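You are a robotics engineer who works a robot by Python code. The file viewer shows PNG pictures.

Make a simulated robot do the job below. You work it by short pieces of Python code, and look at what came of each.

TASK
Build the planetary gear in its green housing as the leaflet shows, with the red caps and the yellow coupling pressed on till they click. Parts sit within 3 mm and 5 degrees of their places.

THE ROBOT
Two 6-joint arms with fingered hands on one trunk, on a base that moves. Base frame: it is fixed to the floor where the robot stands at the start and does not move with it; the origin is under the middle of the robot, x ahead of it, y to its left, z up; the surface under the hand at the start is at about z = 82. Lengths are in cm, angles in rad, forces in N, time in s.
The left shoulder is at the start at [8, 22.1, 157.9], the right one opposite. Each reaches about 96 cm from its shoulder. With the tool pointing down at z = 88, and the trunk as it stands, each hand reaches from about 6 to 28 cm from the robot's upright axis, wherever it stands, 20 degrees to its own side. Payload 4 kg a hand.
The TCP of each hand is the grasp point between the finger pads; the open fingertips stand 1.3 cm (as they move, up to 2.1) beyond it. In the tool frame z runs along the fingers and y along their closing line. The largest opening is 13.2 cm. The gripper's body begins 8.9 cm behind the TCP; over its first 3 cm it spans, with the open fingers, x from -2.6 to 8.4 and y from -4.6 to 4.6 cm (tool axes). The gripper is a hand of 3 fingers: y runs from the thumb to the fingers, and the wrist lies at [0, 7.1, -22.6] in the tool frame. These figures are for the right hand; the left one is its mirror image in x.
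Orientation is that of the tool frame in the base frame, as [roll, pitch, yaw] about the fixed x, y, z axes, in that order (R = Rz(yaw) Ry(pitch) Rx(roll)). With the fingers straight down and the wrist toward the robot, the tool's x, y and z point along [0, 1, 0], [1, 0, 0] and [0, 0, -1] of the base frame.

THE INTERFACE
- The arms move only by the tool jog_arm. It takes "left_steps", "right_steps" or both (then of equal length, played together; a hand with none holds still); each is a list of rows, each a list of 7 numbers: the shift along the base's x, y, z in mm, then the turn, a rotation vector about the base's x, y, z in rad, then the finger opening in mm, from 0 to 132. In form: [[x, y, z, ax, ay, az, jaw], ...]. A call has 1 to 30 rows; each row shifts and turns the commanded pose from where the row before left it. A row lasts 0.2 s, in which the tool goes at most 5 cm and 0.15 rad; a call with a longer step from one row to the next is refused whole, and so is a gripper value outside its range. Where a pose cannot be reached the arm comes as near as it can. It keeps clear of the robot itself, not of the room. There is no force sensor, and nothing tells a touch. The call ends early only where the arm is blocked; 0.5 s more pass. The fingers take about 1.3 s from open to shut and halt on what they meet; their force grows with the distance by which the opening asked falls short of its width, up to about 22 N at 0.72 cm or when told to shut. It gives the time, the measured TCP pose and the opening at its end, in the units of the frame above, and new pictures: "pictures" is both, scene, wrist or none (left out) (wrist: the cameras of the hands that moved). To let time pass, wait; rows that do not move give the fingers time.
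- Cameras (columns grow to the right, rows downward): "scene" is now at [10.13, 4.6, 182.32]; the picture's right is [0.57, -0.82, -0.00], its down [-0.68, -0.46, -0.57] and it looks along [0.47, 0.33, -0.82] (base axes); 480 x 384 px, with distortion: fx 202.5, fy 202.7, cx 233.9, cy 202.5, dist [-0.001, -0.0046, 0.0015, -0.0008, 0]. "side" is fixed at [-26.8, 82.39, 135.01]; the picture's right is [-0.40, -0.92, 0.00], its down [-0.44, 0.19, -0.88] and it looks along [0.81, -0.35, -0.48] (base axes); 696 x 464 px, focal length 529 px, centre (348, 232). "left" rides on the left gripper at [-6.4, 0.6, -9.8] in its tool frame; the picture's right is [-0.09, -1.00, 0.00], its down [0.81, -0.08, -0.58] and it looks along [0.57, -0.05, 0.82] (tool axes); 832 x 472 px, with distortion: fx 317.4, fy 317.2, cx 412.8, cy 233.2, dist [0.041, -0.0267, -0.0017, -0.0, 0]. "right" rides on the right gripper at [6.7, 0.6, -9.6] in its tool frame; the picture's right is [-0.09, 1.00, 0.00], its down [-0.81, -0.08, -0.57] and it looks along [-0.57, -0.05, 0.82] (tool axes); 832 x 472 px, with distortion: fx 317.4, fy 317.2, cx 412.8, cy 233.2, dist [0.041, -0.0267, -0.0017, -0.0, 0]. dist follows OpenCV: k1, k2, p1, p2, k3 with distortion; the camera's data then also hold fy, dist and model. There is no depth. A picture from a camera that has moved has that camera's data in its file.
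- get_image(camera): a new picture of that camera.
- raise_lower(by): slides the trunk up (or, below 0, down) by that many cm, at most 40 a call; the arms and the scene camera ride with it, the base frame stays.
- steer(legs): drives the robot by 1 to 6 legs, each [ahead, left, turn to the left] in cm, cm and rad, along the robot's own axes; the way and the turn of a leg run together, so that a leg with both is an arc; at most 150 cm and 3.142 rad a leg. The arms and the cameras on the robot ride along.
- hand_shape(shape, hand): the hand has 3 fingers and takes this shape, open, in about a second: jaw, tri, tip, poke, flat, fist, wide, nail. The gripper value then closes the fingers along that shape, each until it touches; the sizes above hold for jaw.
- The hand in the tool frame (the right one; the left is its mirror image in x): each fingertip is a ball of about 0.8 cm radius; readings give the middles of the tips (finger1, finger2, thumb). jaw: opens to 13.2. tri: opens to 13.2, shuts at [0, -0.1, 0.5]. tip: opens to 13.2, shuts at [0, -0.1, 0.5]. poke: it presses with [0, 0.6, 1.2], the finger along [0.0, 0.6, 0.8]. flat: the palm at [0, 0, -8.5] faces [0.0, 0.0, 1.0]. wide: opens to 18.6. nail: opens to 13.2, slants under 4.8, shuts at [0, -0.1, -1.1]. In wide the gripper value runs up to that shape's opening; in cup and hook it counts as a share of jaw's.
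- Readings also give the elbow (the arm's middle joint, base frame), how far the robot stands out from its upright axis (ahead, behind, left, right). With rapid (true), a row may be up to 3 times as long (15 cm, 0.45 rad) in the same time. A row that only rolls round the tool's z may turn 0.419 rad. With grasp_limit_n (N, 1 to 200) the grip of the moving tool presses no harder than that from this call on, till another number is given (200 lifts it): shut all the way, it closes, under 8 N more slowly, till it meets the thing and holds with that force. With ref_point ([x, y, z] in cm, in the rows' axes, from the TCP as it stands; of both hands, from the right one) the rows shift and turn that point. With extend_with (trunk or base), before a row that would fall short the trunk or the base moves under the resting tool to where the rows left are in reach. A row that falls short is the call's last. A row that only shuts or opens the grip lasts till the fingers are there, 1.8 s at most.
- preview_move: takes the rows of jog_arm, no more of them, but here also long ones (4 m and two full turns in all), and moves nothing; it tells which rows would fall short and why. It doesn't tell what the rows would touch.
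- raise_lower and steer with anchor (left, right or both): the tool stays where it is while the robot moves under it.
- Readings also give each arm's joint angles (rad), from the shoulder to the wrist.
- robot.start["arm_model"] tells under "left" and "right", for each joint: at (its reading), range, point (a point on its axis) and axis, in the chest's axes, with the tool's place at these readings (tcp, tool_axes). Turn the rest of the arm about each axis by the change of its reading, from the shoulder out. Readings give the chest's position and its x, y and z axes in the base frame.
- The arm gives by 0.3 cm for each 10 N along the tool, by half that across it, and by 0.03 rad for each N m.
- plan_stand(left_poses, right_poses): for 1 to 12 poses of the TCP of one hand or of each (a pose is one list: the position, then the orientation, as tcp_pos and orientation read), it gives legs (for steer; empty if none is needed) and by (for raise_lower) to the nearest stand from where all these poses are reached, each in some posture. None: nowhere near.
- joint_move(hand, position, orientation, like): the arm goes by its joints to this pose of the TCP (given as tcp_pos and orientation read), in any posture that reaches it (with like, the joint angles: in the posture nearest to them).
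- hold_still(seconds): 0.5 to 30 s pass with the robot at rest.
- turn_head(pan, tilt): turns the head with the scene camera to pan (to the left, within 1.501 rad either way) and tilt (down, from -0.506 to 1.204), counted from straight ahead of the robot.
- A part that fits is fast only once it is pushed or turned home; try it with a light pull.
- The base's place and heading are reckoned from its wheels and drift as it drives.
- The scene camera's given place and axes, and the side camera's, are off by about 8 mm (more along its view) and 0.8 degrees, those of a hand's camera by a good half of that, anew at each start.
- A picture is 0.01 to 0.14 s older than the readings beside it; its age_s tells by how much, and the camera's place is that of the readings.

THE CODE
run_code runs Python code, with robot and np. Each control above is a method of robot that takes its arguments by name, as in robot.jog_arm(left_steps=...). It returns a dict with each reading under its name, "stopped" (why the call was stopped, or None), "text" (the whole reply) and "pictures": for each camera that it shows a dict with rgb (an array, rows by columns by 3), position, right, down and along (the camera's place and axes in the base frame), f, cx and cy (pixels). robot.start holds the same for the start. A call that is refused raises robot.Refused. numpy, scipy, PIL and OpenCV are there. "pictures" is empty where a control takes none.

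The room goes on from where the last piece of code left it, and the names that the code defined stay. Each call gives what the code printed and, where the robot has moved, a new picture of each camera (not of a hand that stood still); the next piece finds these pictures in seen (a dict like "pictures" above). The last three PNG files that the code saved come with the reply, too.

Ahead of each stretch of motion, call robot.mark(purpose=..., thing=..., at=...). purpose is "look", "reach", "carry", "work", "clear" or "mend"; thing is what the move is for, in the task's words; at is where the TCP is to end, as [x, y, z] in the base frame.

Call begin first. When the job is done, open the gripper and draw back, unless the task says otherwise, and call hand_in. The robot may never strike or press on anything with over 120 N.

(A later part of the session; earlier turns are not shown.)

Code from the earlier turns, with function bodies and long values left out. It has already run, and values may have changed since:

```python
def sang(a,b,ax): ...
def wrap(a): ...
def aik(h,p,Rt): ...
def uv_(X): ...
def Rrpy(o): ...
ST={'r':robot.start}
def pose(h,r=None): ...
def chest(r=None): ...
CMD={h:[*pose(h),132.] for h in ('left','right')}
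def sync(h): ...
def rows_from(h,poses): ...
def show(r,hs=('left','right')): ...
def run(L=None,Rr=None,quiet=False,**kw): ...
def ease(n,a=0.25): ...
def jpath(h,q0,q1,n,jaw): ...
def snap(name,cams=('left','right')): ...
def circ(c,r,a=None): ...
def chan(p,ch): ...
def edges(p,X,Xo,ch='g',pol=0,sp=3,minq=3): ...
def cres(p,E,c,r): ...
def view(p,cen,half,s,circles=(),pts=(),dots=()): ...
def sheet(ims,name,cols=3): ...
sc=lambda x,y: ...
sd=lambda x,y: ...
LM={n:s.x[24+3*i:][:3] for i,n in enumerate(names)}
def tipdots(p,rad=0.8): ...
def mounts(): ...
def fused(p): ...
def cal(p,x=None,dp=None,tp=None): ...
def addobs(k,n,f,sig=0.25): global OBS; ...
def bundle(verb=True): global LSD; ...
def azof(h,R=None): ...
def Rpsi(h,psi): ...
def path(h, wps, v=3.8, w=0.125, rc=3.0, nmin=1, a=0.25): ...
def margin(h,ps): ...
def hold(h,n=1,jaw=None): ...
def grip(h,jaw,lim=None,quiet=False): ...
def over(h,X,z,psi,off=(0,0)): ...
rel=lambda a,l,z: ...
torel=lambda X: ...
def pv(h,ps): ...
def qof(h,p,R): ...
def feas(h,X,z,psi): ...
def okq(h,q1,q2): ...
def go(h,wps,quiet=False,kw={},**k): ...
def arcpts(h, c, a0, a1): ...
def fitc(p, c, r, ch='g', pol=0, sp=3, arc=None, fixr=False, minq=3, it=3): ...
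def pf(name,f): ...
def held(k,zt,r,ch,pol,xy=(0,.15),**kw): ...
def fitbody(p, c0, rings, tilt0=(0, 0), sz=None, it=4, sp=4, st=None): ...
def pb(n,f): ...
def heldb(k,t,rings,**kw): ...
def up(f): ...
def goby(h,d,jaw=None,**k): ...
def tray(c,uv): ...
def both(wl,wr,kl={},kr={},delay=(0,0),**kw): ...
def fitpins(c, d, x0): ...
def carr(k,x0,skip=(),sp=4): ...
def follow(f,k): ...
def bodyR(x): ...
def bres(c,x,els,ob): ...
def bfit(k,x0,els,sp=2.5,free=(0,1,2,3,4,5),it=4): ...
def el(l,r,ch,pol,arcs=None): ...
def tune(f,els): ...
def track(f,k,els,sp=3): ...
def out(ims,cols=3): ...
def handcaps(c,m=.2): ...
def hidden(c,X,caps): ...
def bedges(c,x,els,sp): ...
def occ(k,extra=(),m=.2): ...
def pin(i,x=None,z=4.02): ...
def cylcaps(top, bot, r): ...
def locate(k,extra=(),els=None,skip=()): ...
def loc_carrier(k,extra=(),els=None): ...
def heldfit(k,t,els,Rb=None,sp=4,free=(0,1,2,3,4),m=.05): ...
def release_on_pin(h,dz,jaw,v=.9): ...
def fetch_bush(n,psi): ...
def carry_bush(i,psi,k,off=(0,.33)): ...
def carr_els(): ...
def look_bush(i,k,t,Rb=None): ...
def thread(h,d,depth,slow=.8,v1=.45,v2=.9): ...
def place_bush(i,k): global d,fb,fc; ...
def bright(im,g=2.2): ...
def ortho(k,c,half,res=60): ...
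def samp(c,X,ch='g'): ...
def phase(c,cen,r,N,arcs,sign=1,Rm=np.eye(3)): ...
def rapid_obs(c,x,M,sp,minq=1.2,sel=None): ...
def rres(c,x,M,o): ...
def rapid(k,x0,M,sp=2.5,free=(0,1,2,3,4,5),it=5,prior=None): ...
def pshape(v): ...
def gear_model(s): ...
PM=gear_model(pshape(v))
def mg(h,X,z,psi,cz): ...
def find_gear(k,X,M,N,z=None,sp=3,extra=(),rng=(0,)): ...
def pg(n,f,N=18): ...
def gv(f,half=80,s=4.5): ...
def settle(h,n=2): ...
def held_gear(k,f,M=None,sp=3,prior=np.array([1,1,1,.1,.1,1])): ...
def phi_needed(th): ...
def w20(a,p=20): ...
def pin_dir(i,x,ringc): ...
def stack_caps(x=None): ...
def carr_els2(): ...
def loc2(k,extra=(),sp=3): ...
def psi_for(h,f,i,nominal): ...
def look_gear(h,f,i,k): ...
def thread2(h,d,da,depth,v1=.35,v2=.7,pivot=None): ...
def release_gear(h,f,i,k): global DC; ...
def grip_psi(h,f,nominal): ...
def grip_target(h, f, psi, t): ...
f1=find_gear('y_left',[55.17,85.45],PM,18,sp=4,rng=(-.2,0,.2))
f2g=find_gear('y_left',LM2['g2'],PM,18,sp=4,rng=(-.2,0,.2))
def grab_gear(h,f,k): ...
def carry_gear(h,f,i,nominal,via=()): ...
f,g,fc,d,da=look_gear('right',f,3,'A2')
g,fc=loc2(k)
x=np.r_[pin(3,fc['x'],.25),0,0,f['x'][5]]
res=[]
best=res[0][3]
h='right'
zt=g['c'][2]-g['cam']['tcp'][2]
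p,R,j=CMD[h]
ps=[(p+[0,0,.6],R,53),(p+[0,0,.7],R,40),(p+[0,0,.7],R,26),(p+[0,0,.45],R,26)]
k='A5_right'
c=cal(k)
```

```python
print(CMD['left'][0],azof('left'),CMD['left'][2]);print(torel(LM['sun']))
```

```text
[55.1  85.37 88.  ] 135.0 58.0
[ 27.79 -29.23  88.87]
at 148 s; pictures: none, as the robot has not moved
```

```python
print('right park')
for X in [rel(27.8,-29.2,0),rel(30,-31,0),rel(33,-32,0),rel(36,-33,0),rel(38,-35,0)]:
    for z in (87,90,93,96,99,102):
        print(torel(X)[:2],z,[mg('right',X,z,psi,155.9) for psi in (60,70,80,90,100,110,120)])
print('g1',[ (psi,mg('left',f1['c'],83.4,psi,155.9),mg('left',f1['c'],83.4,psi,150)) for psi in range(90,180,10)])
print('g2',[ (psi,mg('left',f2g['c'],83.4,psi,152),mg('left',f2g['c'],83.4,psi,150),mg('left',f2g['c'],83.4,psi,148)) for psi in range(100,190,10)])
for i in (1,2):
  for cz in (155.9,153,150):
    print('pin',i,cz,[ (psi,mg('left',pin(i),88.5,psi,cz),mg('left',pin(i),92.7,psi,cz)) for psi in range(70,140,10)])
print(grip_psi('left',f1,130),grip_psi('left',f2g,165))
```

```text
right park
[ 27.8 -29.2] 87 [' 0.00', ' 0.06', ' 0.13', ' 0.21', ' 0.30', '  B  ', '  B  ']
[ 27.8 -29.2] 90 ['-0.08', '-0.02', ' 0.06', ' 0.14', '  B  ', '  B  ', '  B  ']
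[ 27.8 -29.2] 93 ['-0.15', '-0.09', '-0.02', ' 0.07', '  B  ', '  B  ', '  B  ']
[ 27.8 -29.2] 96 ['-0.23', '-0.17', '-0.09', '-0.00', '  B  ', '  B  ', '  B  ']
[ 27.8 -29.2] 99 ['-0.31', '-0.24', '-0.16', '-0.07', '  B  ', '  B  ', '  B  ']
[ 27.8 -29.2] 102 ['-0.39', '-0.32', '-0.24', '-0.14', '  B  ', '  B  ', '  B  ']
[ 30. -31.] 87 ['-0.01', ' 0.04', ' 0.11', ' 0.19', ' 0.28', ' 0.38', ' 0.48']
[ 30. -31.] 90 ['-0.09', '-0.03', ' 0.04', ' 0.12', ' 0.21', ' 0.31', ' 0.42']
[ 30. -31.] 93 ['-0.17', '-0.11', '-0.04', ' 0.05', ' 0.14', ' 0.24', '  B  ']
[ 30. -31.] 96 ['-0.25', '-0.19', '-0.11', '-0.02', ' 0.07', ' 0.18', '  B  ']
[ 30. -31.] 99 ['-0.33', '-0.26', '-0.18', '-0.09', ' 0.00', ' 0.11', '  B  ']
[ 30. -31.] 102 ['-0.41', '-0.34', '-0.26', '-0.16', '-0.07', ' 0.04', ' 0.15']
[ 33. -32.] 87 ['-0.01', ' 0.05', ' 0.12', ' 0.20', ' 0.29', ' 0.39', ' 0.49']
[ 33. -32.] 90 ['-0.09', '-0.03', ' 0.04', ' 0.12', ' 0.22', ' 0.32', ' 0.43']
[ 33. -32.] 93 ['-0.17', '-0.11', '-0.03', ' 0.05', ' 0.15', ' 0.25', ' 0.36']
[ 33. -32.] 96 ['-0.25', '-0.18', '-0.11', '-0.02', ' 0.08', ' 0.18', ' 0.30']
[ 33. -32.] 99 ['-0.33', '-0.26', '-0.18', '-0.09', ' 0.01', ' 0.12', ' 0.23']
[ 33. -32.] 102 ['-0.41', '-0.33', '-0.25', '-0.16', '-0.06', ' 0.05', ' 0.16']
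[ 36. -33.] 87 ['-0.00', ' 0.06', ' 0.13', ' 0.21', ' 0.30', ' 0.40', ' 0.51']
[ 36. -33.] 90 ['-0.09', '-0.02', ' 0.05', ' 0.13', ' 0.23', ' 0.33', ' 0.44']
[ 36. -33.] 93 ['-0.17', '-0.10', '-0.02', ' 0.06', ' 0.16', ' 0.26', ' 0.37']
[ 36. -33.] 96 ['-0.25', '-0.18', '-0.10', '-0.01', ' 0.09', ' 0.19', ' 0.31']
[ 36. -33.] 99 ['-0.32', '-0.25', '-0.17', '-0.08', ' 0.02', ' 0.13', ' 0.24']
[ 36. -33.] 102 ['-0.40', '-0.32', '-0.24', '-0.14', '-0.04', ' 0.06', ' 0.17']
[ 38. -35.] 87 ['-0.00', ' 0.05', ' 0.12', ' 0.20', ' 0.29', ' 0.39', ' 0.49']
[ 38. -35.] 90 ['-0.09', '-0.03', ' 0.04', ' 0.12', ' 0.22', ' 0.32', ' 0.42']
[ 38. -35.] 93 ['-0.17', '-0.11', '-0.03', ' 0.05', ' 0.15', ' 0.25', ' 0.36']
[ 38. -35.] 96 ['-0.25', '-0.18', '-0.11', '-0.02', ' 0.08', ' 0.18', ' 0.29']
[ 38. -35.] 99 ['-0.33', '-0.26', '-0.18', '-0.09', ' 0.01', ' 0.11', ' 0.22']
[ 38. -35.] 102 ['-0.40', '-0.33', '-0.25', '-0.15', '-0.06', ' 0.05', ' 0.16']
g1 [(90, '  -- ', ' 0.42'), (100, '  -- ', ' 0.48'), (110, '  -- ', ' 0.56'), (120, ' 0.46', ' 0.65'), (130, ' 0.59', ' 0.74'), (140, ' 0.69', ' 0.85'), (150, ' 0.77', ' 0.95'), (160, ' 0.83', ' 0.85'), (170, ' 0.78', ' 0.63')]
g2 [(100, '  -- ', '  -- ', '  -- '), (110, '  -- ', '  -- ', '  -- '), (120, '  -- ', '  -- ', '  -- '), (130, '  -- ', '  -- ', '  -- '), (140, '  -- ', '  -- ', ' 0.28'), (150, '  -- ', '  -- ', ' 0.49'), (160, '  -- ', ' 0.37', ' 0.59'), (170, '  -- ', ' 0.48', ' 0.56'), (180, '  -- ', ' 0.31', ' 0.26')]
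pin 1 155.9 [(70, ' 0.49', ' 0.40'), (80, ' 0.60', ' 0.51'), (90, ' 0.72', ' 0.63'), (100, ' 0.84', ' 0.75'), (110, ' 0.86', ' 0.72'), (120, ' 0.71', ' 0.64'), (130, ' 0.46', ' 0.41')]
pin 1 153 [(70, ' 0.42', ' 0.33'), (80, ' 0.54', ' 0.45'), (90, ' 0.66', ' 0.56'), (100, ' 0.78', ' 0.66'), (110, ' 0.77', ' 0.64'), (120, ' 0.66', ' 0.60'), (130, ' 0.42', ' 0.37')]
pin 1 150 [(70, ' 0.36', ' 0.26'), (80, ' 0.47', ' 0.38'), (90, ' 0.59', ' 0.49'), (100, ' 0.69', ' 0.57'), (110, ' 0.67', ' 0.55'), (120, ' 0.61', ' 0.53'), (130, ' 0.39', ' 0.34')]
pin 2 155.9 [(70, ' 0.60', ' 0.51'), (80, ' 0.72', ' 0.62'), (90, ' 0.84', ' 0.73'), (100, ' 0.85', ' 0.71'), (110, ' 0.72', ' 0.65'), (120, ' 0.47', ' 0.42'), (130, ' 0.18', ' 0.15')]
pin 2 153 [(70, ' 0.54', ' 0.44'), (80, ' 0.65', ' 0.56'), (90, ' 0.77', ' 0.64'), (100, ' 0.75', ' 0.62'), (110, ' 0.67', ' 0.60'), (120, ' 0.43', ' 0.38'), (130, ' 0.16', ' 0.13')]
pin 2 150 [(70, ' 0.47', ' 0.37'), (80, ' 0.59', ' 0.49'), (90, ' 0.68', ' 0.56'), (100, ' 0.65', ' 0.53'), (110, ' 0.62', ' 0.51'), (120, ' 0.40', ' 0.35'), (130, ' 0.14', ' 0.11')]
121.59166517900613 159.78217712831545
at 148 s; pictures: none, as the robot has not moved
```

```python
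psi1=grip_psi('left',f1,125);T=grip_target('left',f1,psi1,(.05,.07,1.47));print(T,psi1)
robot.mark(purpose='reach',thing='planet gear',at=list(T))
p=CMD['right'][0]
both([(T+[0,0,2.0],psi1,53),(T,psi1,53)],[(np.r_[p[:2],93.5],None,30),(rel(38,-18,95),110,30),(rel(34,-31,97),110,30)],kl=dict(v=.9,rc=1),kr=dict(v=4,rc=3),delay=(4,0))
snap('B',['left','right'])
c=occ('B_left',m=.05);f1b=rapid(c,f1['x'],PM,sp=4,free=(0,1,2,5),prior=np.array([1,1,.2,.05,.05,1]));pg('g1',f1b)
c2=cal('B_right')
out([gv(f1b,110,4),view(c2,LM['sun']+[0,0,-4],110,4)],2)
```

```text
[55.45 85.51 83.41] 121.59166517900613
t 150.4 stopped None chest [26.81, 23.62, 155.88]
  left [55.47 85.64 83.5 ] err [0.02 0.13 0.09] rot [-0.17 -0.08  0.13] w 5.36 q [0.452, 0.501, 0.0, 0.606, 0.775, -1.161, 1.328]
  right [71.5  14.71 96.97] err [ 0.03 -0.13 -0.03] rot [-0.17  0.08  0.35] w 2.91 q [0.588, -0.276, 0.0, 1.983, 0.702, -1.829, 1.473]
g1 c [55.21 85.65 81.97] tool [0.14 0.17 1.57] tilt [-0.18  0.55] tooth az -8.5 rms 0.53 good 0.68
at 150 s; pictures: scene, right, left, side, v63.png
```

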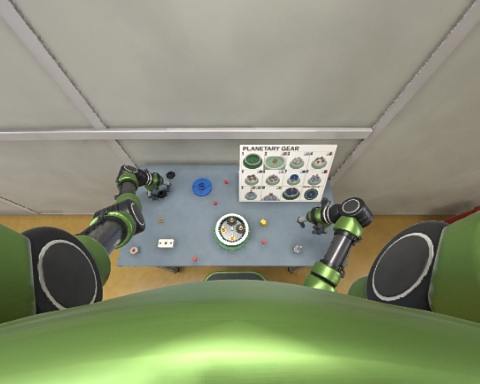

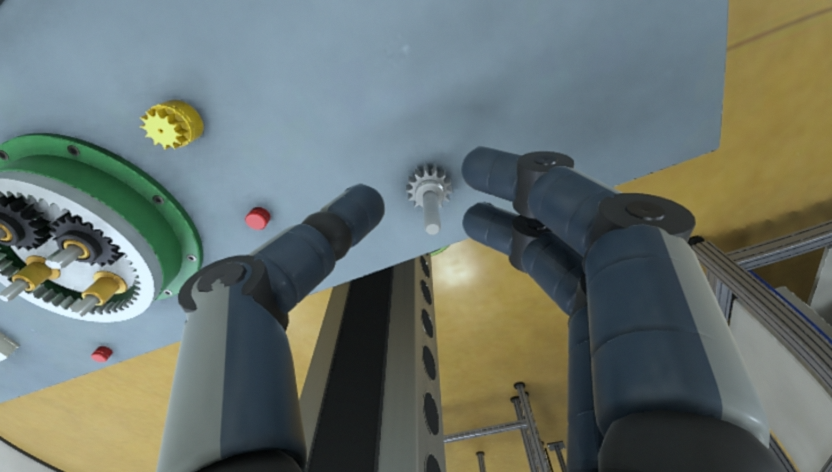

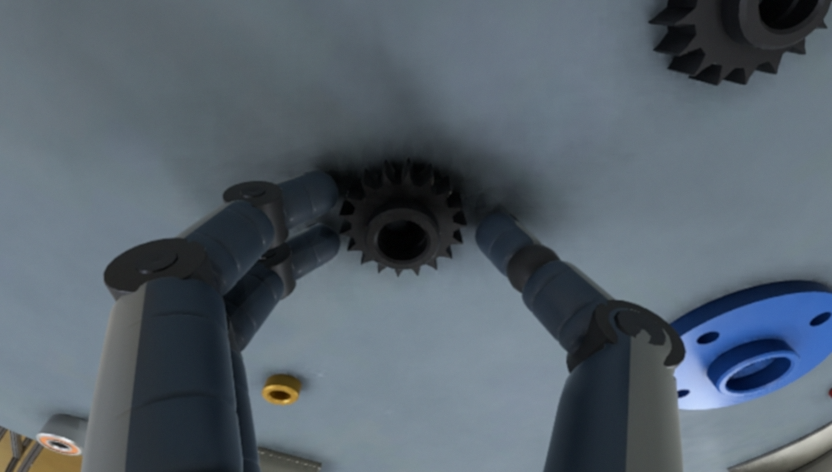

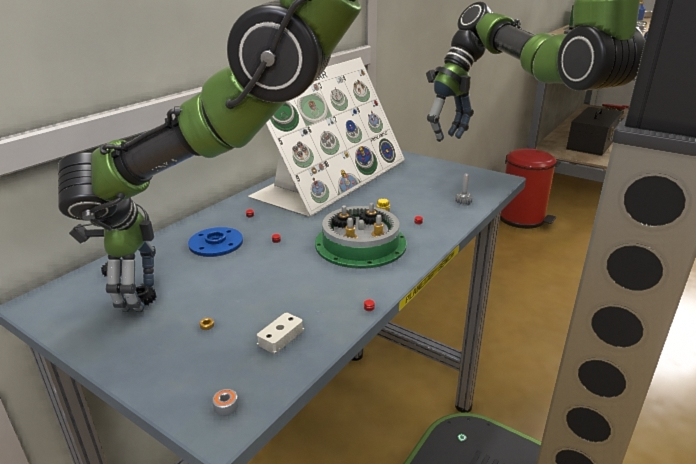

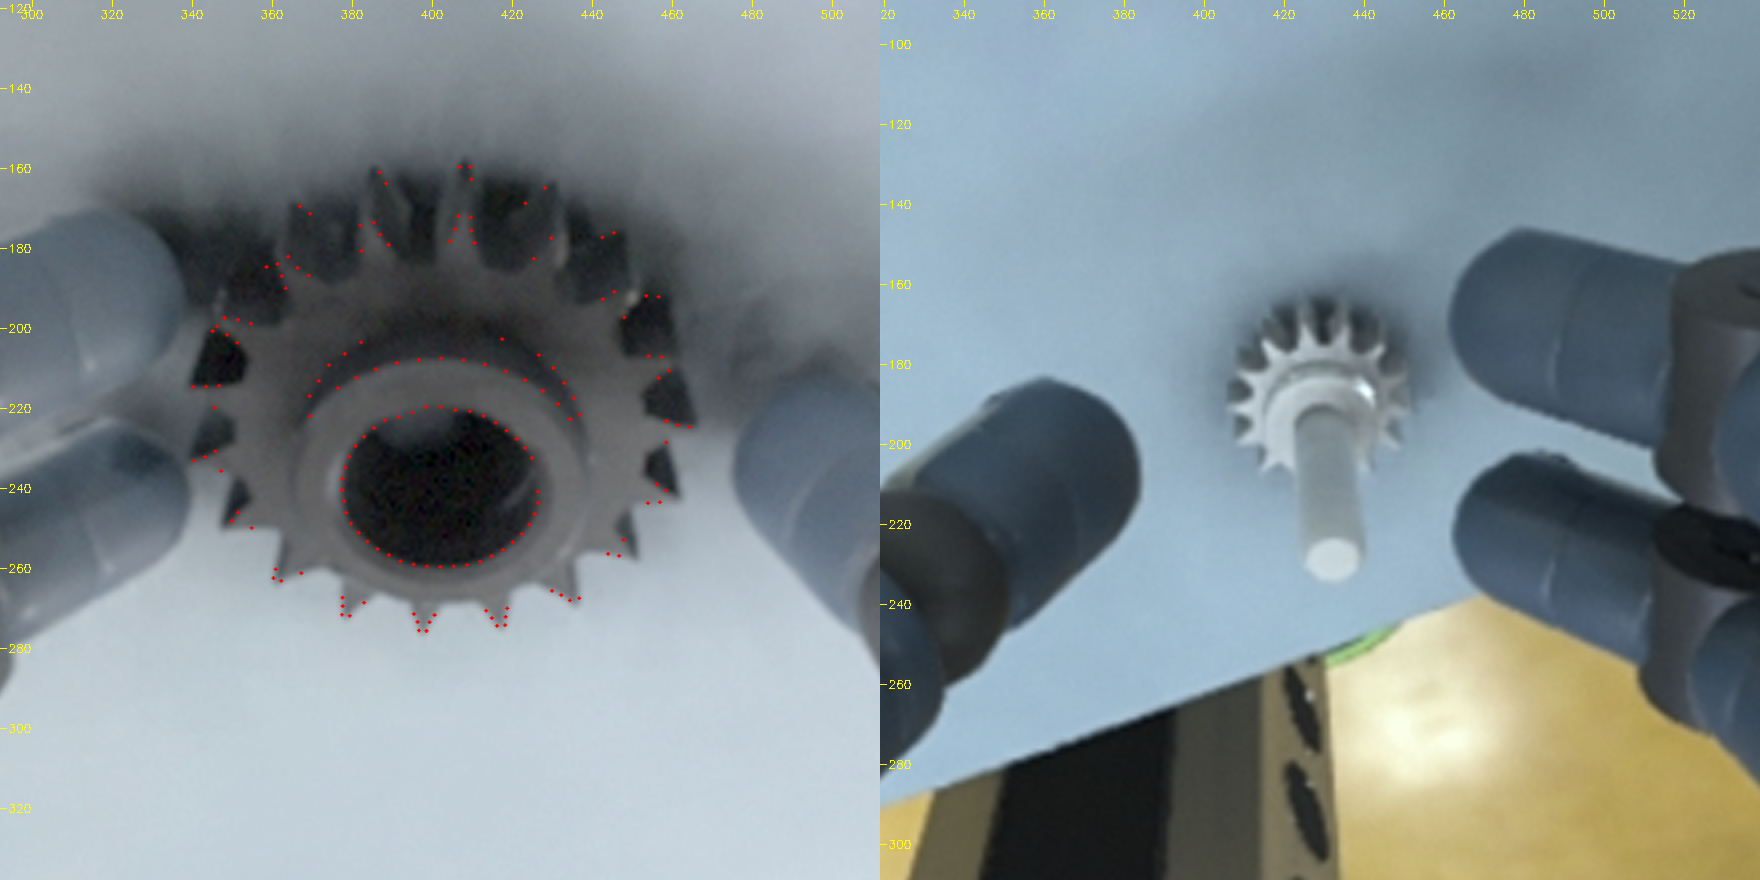

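```python
fl=grab_gear('left',f1b,'B1');out([gv(fl,110,4)])
```

```text
tips [[-1.21, 2.93, 0.47], [1.23, 2.89, 0.48], [-0.02, -2.98, 0.33]]
t 153.3 stopped None chest [26.85, 23.63, 155.88]
  left [55.6  85.62 84.46] err [0.15 0.11 0.05] rot [-0.17 -0.08  0.01] w 4.11 q [0.45, 0.468, 0.0, 0.696, 0.757, -1.201, 1.37]
[[-1.21, 2.93, 0.47], [1.23, 2.89, 0.48], [-0.02, -2.98, 0.33]]
lift c [55.49 85.65 82.9 ] tool [0.1  0.1  1.57] tilt [ 0.2  -0.57] tooth az -7.9 rms 0.73 good 0.67
at 153 s; pictures: scene, left, side, v64.png
```

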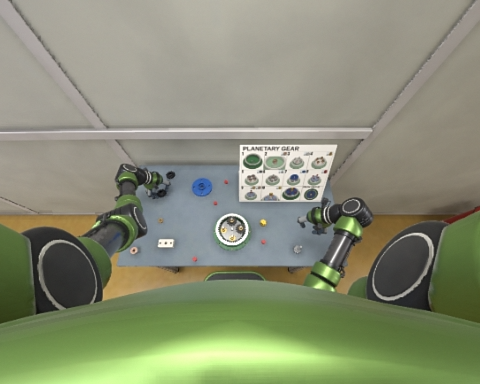

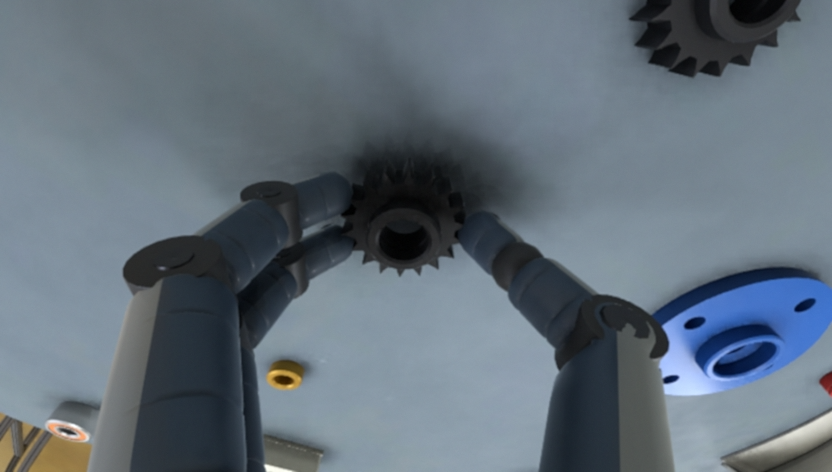

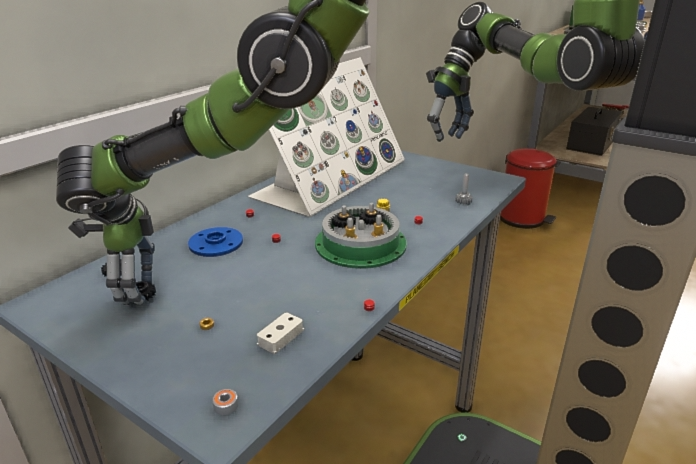

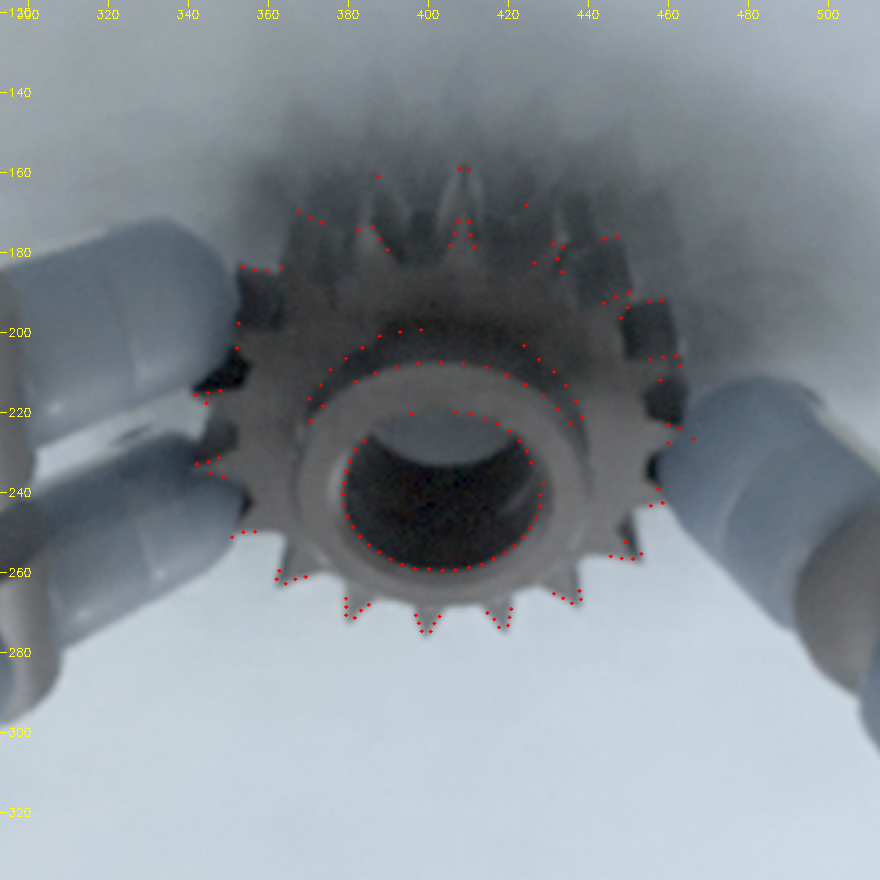

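```python
carry_gear('left',fl,2,93,via=[(rel(42,22,93.2),105,None)])
f,g,fc,d,da=look_gear('left',fl,2,'B2')
```

```text
psi 84.02782652760689
t 157.2 stopped None chest [26.81, 23.5, 155.97]
  left [54.03 41.32 91.41] err [0.1  0.1  0.09] rot [-0.08 -0.17  0.22] w 4.07 q [-0.506, -0.237, 0.0, 1.784, 0.665, -1.293, 1.868]
[[-1.21, 2.93, 0.47], [1.23, 2.89, 0.48], [-0.02, -2.98, 0.33]]
held c [54.03 41.44 89.77] tool [0.05 0.08 1.61] tilt [-0.08 -1.81] tooth az -5.1 rms 0.70 good 0.57
carrier [-0.   -0.02 -1.39] yaw 2.01 rms 0.35 [2, 3, 6, 13, 0, 25, 0, 23, 36]
bushing top - gear bottom [-0.31 -0.15 -2.28] turn needed 0.4 ring phase 3.32
at 157 s; pictures: scene, left, side, v65.png
```

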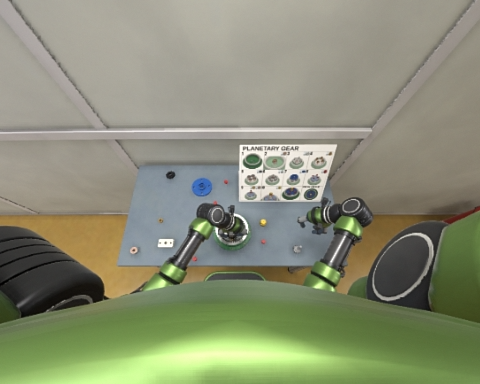

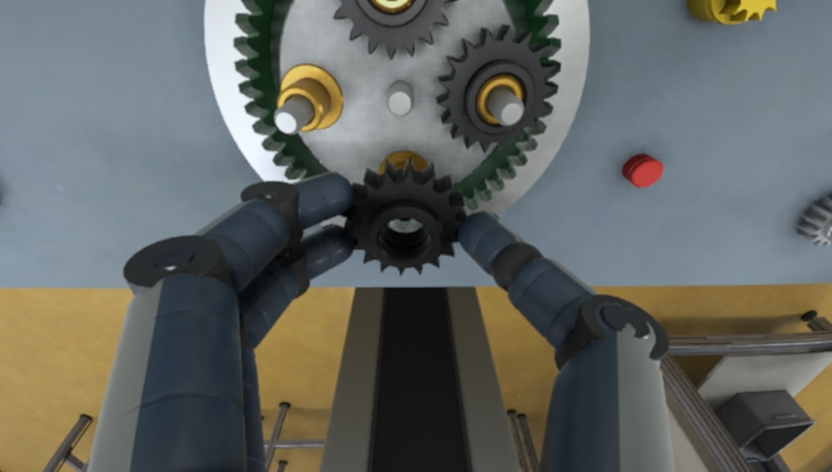

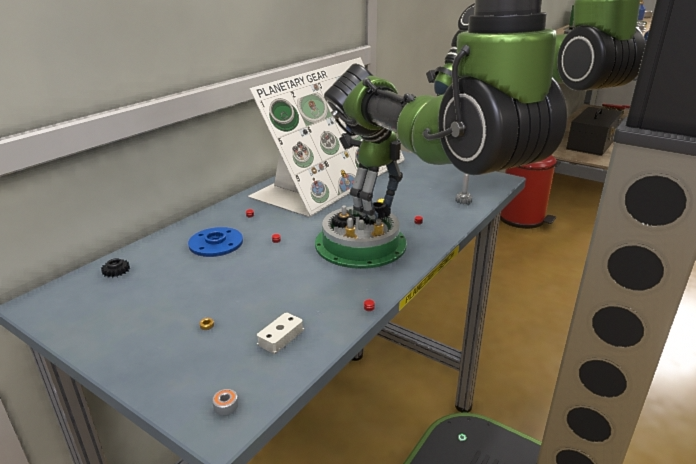

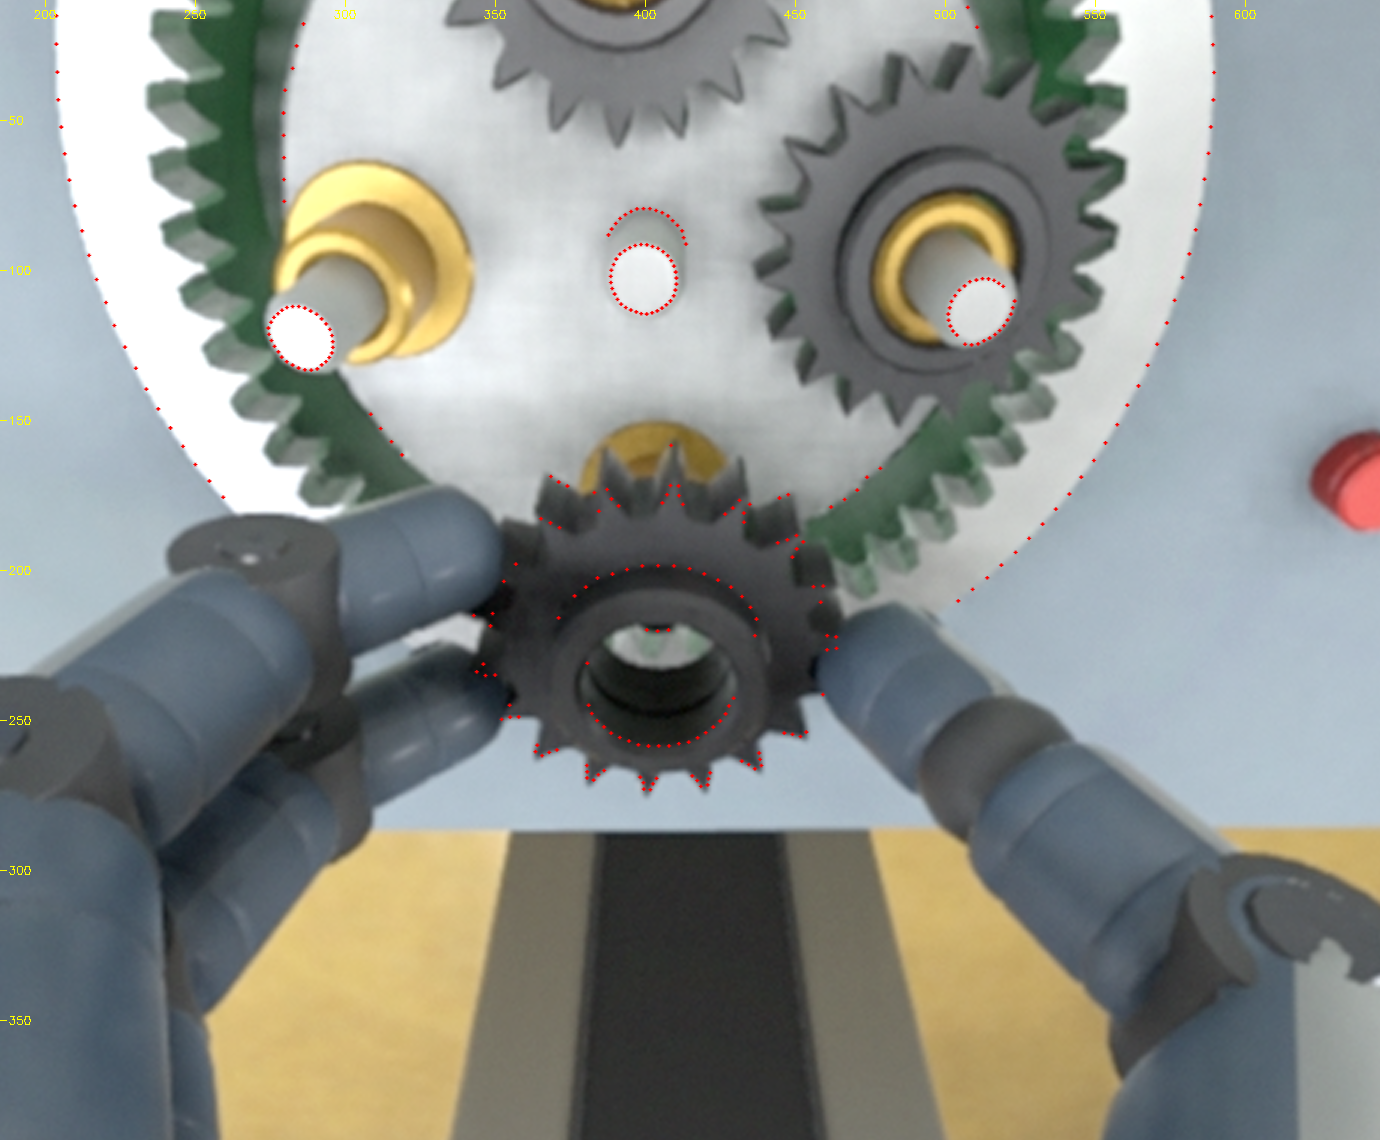

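```python
thread2('left',d,da,.55,pivot=f['t'])
f,g,fc,d,da=look_gear('left',f,2,'B3')
```

```text
t 159.0 stopped None chest [26.82, 23.49, 155.97]
  left [53.68 41.17 88.61] err [0.06 0.1  0.12] rot [-0.29 -0.27  0.  ] w 4.07 q [-0.508, -0.234, 0.0, 1.696, 0.682, -1.227, 1.815]
held c [53.59 41.21 86.7 ] tool [0.22 0.06 1.83] tilt [ 0.49 -0.19] tooth az -5.1 rms 0.60 good 0.63
carrier [-0.01 -0.01 -1.39] yaw 2.03 rms 0.33 [1, 3, 5, 11, 0, 31, 25, 27, 36]
bushing top - gear bottom [0.17 0.05 0.77] turn needed 0.8 ring phase 3.34
at 159 s; pictures: scene, left, side, v66.png
```

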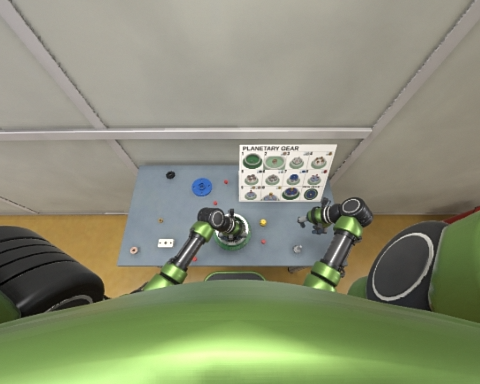

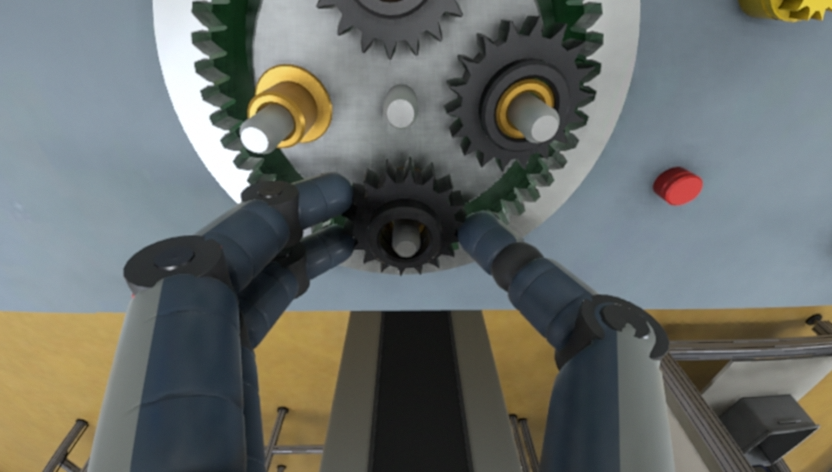

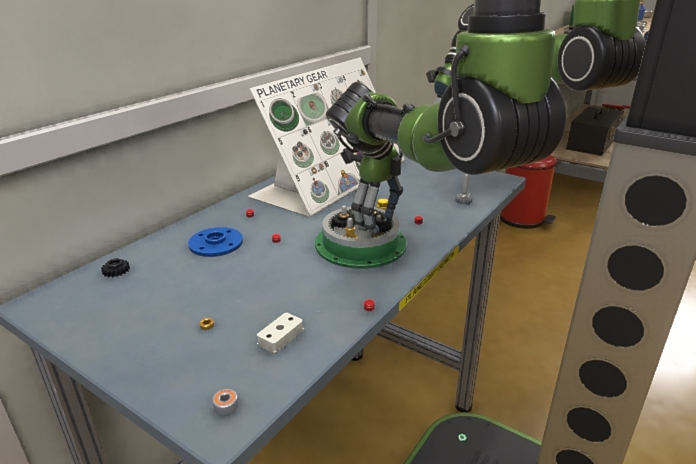

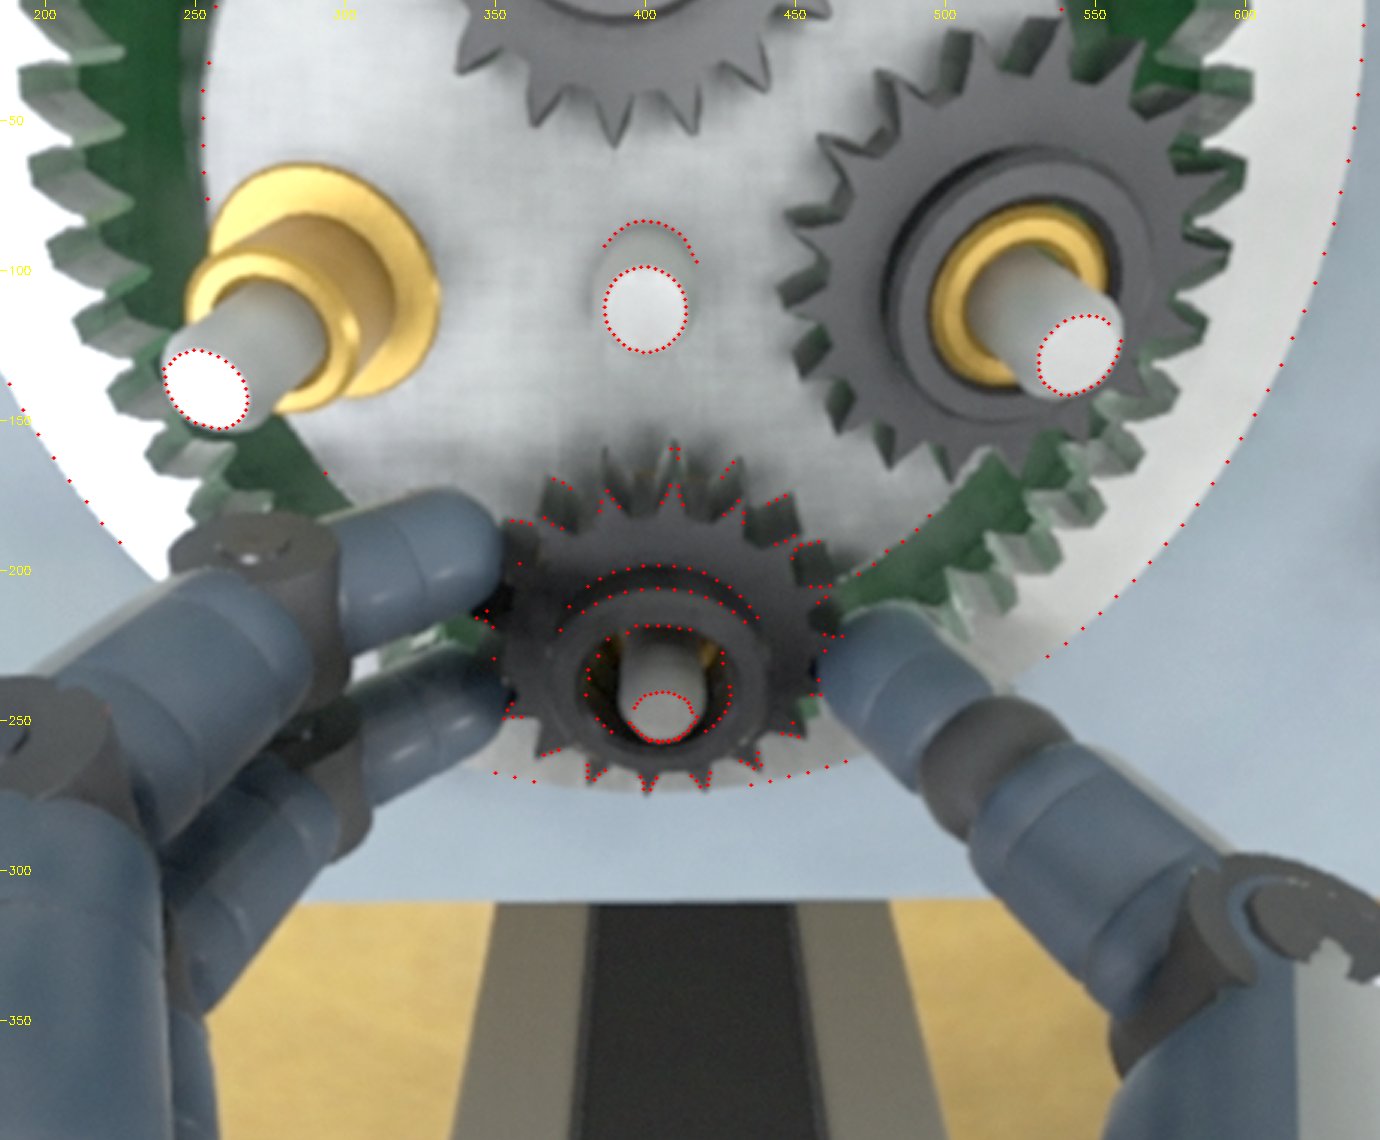

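```python
b=release_gear('left',f,2,'B4')
```

```text
carrier [-0.02 -0.01 -1.39] yaw 2.07 rms 0.38 [1, 2, 4, 9, 0, 29, 20, 29, 36]
planet c [53.62 41.16 85.47] tool [0.2  0.05 3.01] tilt [0.6  0.37] tooth az -4.2 rms 0.68 good 0.71
rel. pin foot [-0.12 -0.09  0.13] mesh err 0.2
at 160 s; pictures: scene, left, side, v67.png
```

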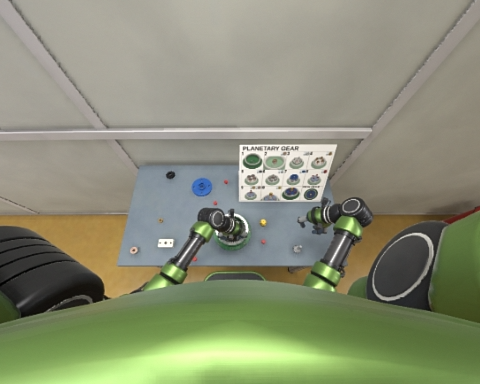

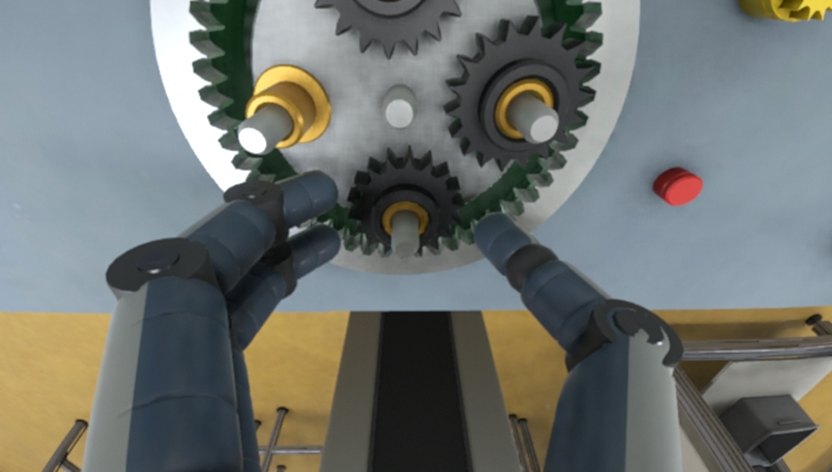

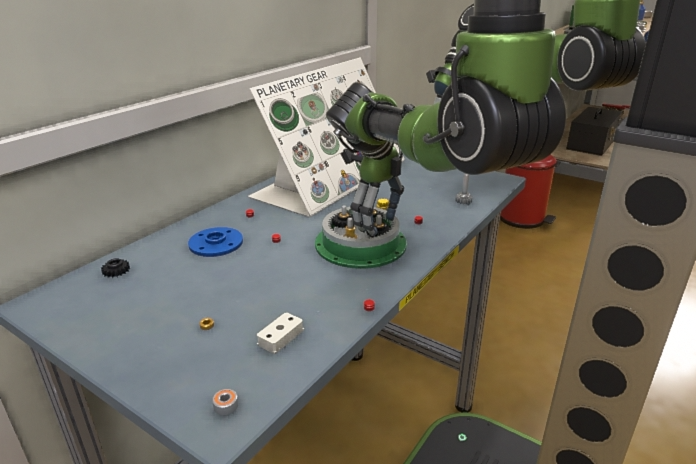

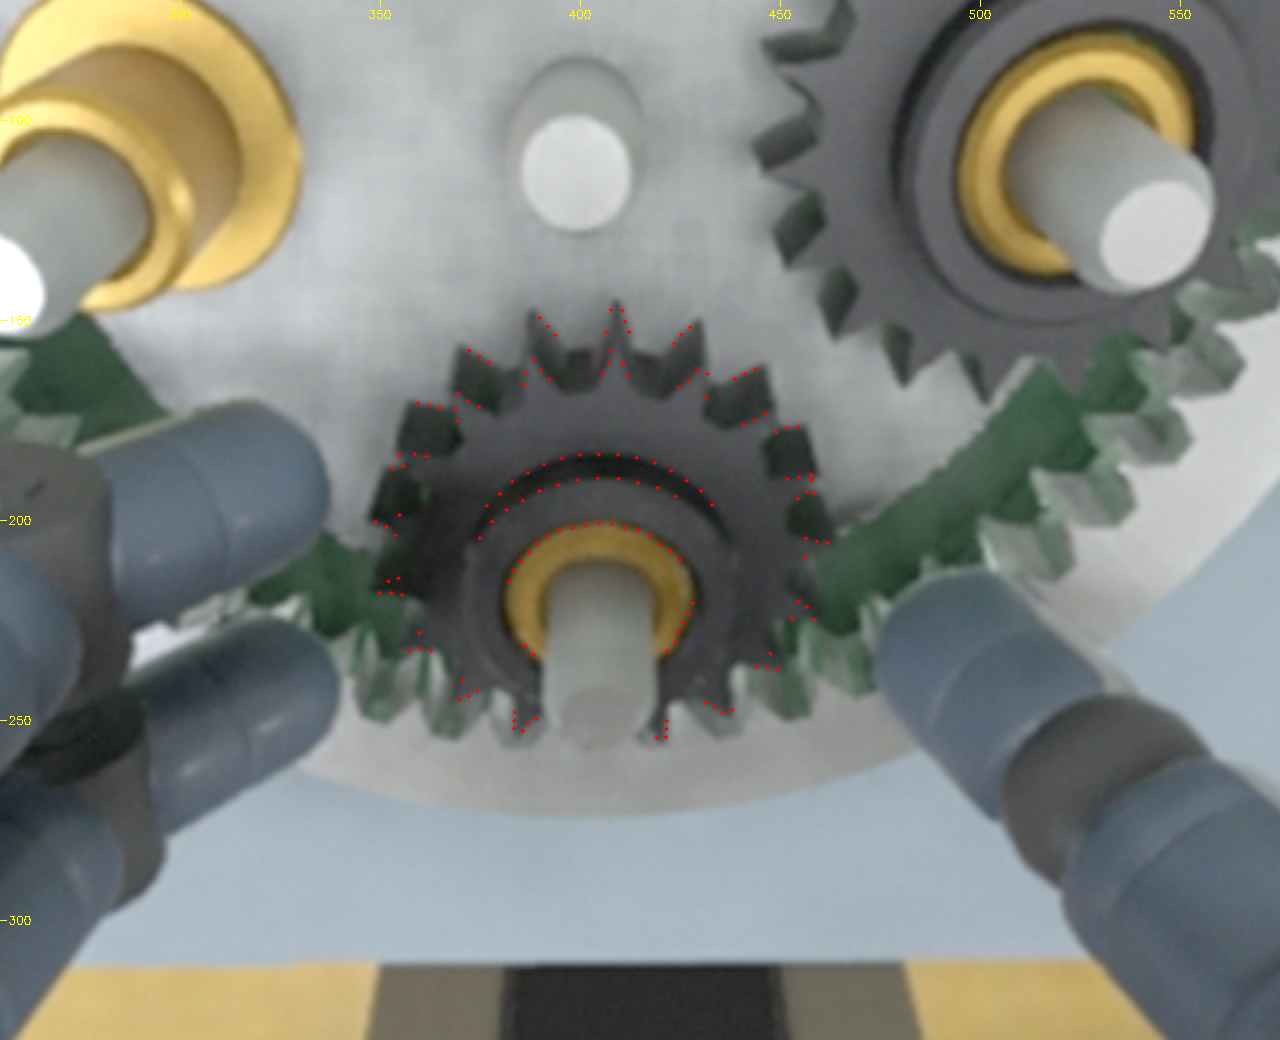

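```python
psi2=grip_psi('left',f2g,165);p=CMD['left'][0]
robot.mark(purpose='reach',thing='planet gear',at=list(np.r_[f2g['c'][:2],83.45]))
go('left',[(np.r_[p[:2],93.0],None,55),(rel(46,18,94.5),110,55),(np.r_[f2g['c'][:2],94.2],psi2,55)],rc=3,v=4.2)
def trunk(by):
    z0=ST['r']['chest_position'][2] if 'chest_position' in ST['r'] else None
    r=robot.raise_lower(by=by);ST['r']=r
    for h in CMD: CMD[h][0]=CMD[h][0]+[0,0,by]
    show(r,['left','right']);return r
print([k for k in ST['r'] if 'chest' in k])
r=trunk(-6.4)
snap('C',['left'])
f2b=find_gear('C_left',f2g['c'],PM,18,sp=4,rng=(-.2,0,.2));pg('g2',f2b);out([gv(f2b,100,4)])
```

```text
t 163.9 stopped None chest [26.96, 23.56, 155.91]
  left [66.9  89.21 94.36] err [-0.04  0.01  0.16] rot [ 0.14 -0.12  0.04] w 5.34 q [0.278, 0.548, 0.0, 0.873, 0.511, -0.888, 2.288]
['chest position', 'chest axes']
t 165.3 stopped None chest [26.98, 23.74, 149.49]
  left [66.94 89.3  87.85] err [0.   0.1  0.05] rot [ 0.14 -0.12 -0.08] w 5.34 q [0.278, 0.548, 0.0, 0.873, 0.511, -0.89, 2.288]
  right [71.57 14.82 90.69] err [ 0.1  -0.02  0.09] rot [-0.06  0.11  0.35] w 2.91 q [0.592, -0.276, 0.0, 1.984, 0.702, -1.833, 1.473]
g2 c [66.97 89.16 81.88] tool [0.13 0.01 5.95] tilt [-0.1  0.8] tooth az 9.6 rms 0.63 good 0.68
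at 165 s; pictures: scene, right, left, side, v68.png
```

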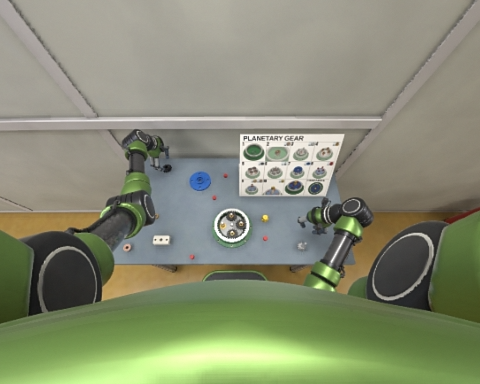

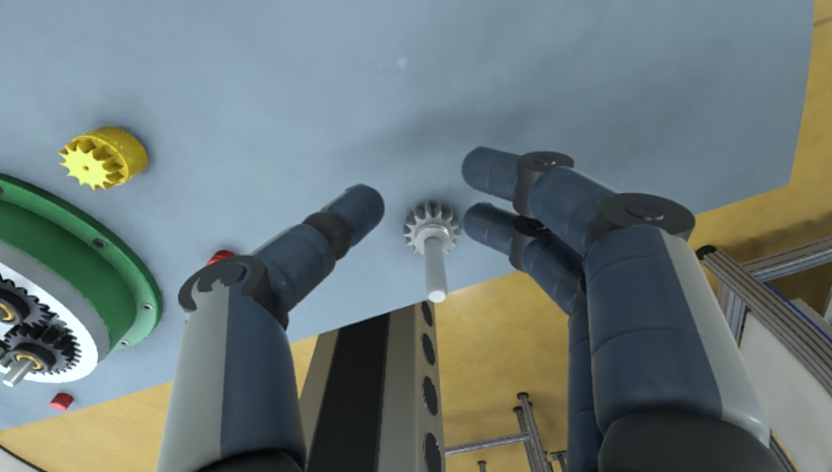

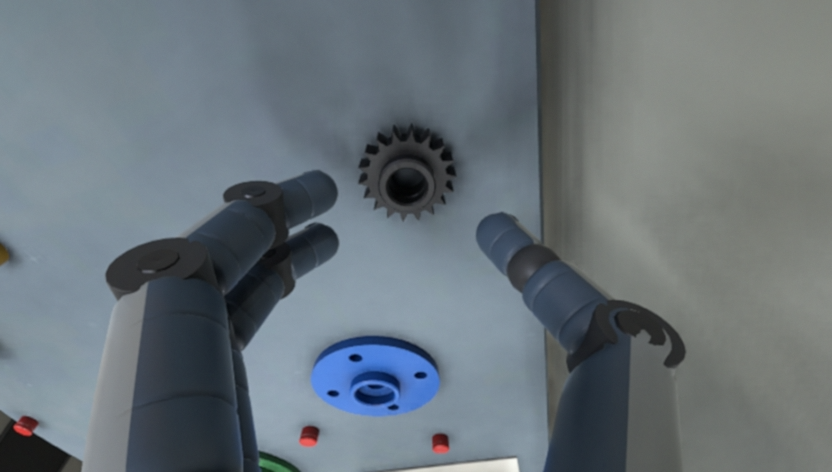

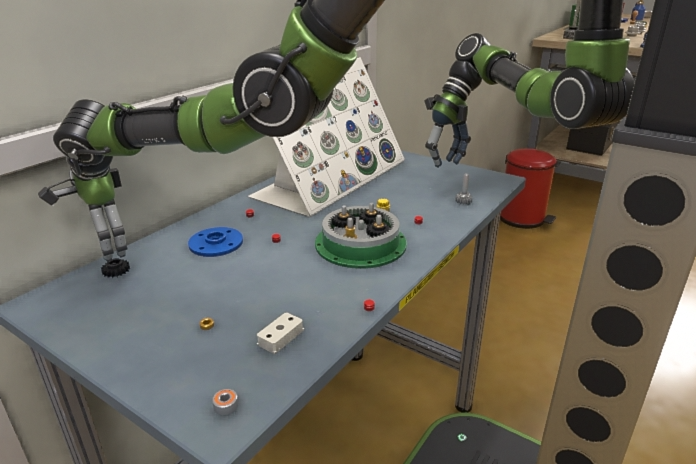

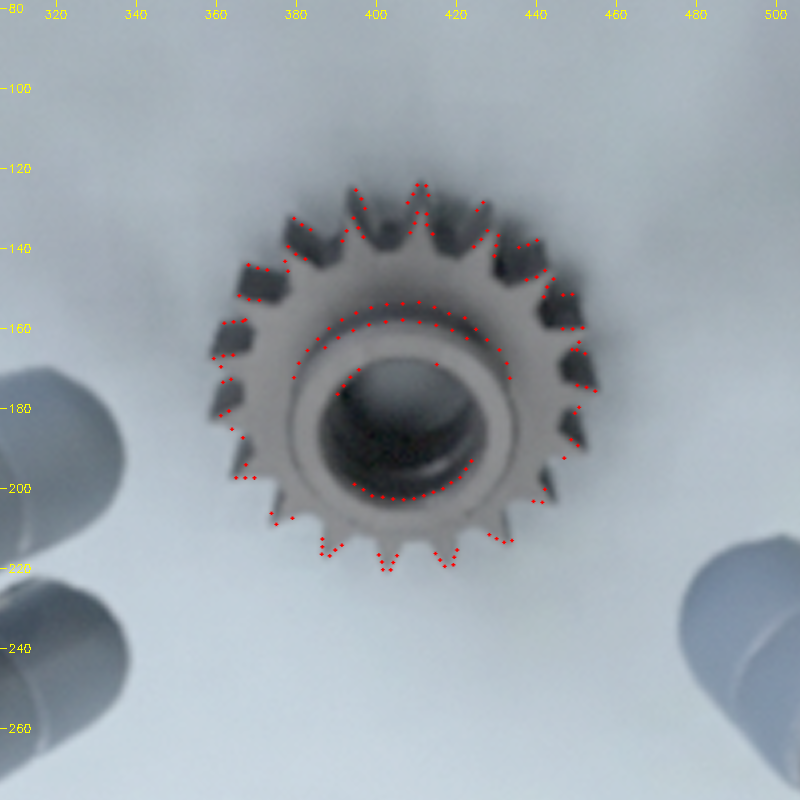

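```python
snap('C',['right'])
psi2=grip_psi('left',f2b,160);T=grip_target('left',f2b,psi2,(.08,.07,1.53));print(T,psi2)
go('left',[(T+[0,0,2],psi2,53),(T,psi2,53)],v=1.2,rc=1)
snap('C1',['left']);c=occ('C1_left',m=.05);f2c=rapid(c,f2b['x'],PM,sp=4,free=(0,1,2,5),prior=np.array([1,1,.2,.05,.05,1]));pg('g2',f2c)
if np.abs(f2c['t']-[.08,.07,1.55]).max()<.25:
    fl=grab_gear('left',f2c,'C2');out([gv(fl,110,4)])
```

```text
[67.01 89.17 83.38] 159.61284256434828
t 167.4 stopped None chest [27.0, 23.76, 149.49]
  left [66.99 89.2  83.46] err [-0.02  0.03  0.08] rot [ 0.12 -0.01  0.09] w 5.34 q [0.276, 0.628, 0.0, 0.595, 0.611, -0.723, 2.145]
g2 c [66.92 89.16 81.89] tool [0.02 0.07 1.55] tilt [-0.1  0.8] tooth az 9.6 rms 0.63 good 0.71
  tips [[-1.25, 2.76, 0.51], [1.2, 2.81, 0.54], [-0.03, -3.02, 0.39]]
t 170.3 stopped None chest [27.0, 23.77, 149.49]
  left [66.88 89.17 84.4 ] err [-0.13 -0.    0.02] rot [ 0.14 -0.12  0.09] w 4.17 q [0.276, 0.6, 0.0, 0.675, 0.579, -0.764, 2.189]
[[-1.25, 2.76, 0.51], [1.2, 2.81, 0.54], [-0.03, -3.02, 0.39]]
lift c [66.86 89.24 82.93] tool [-0.01  0.04  1.49] tilt [-0.94 -0.66] tooth az 8.8 rms 0.60 good 0.74
at 170 s; pictures: scene, left, side, v69.png
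```

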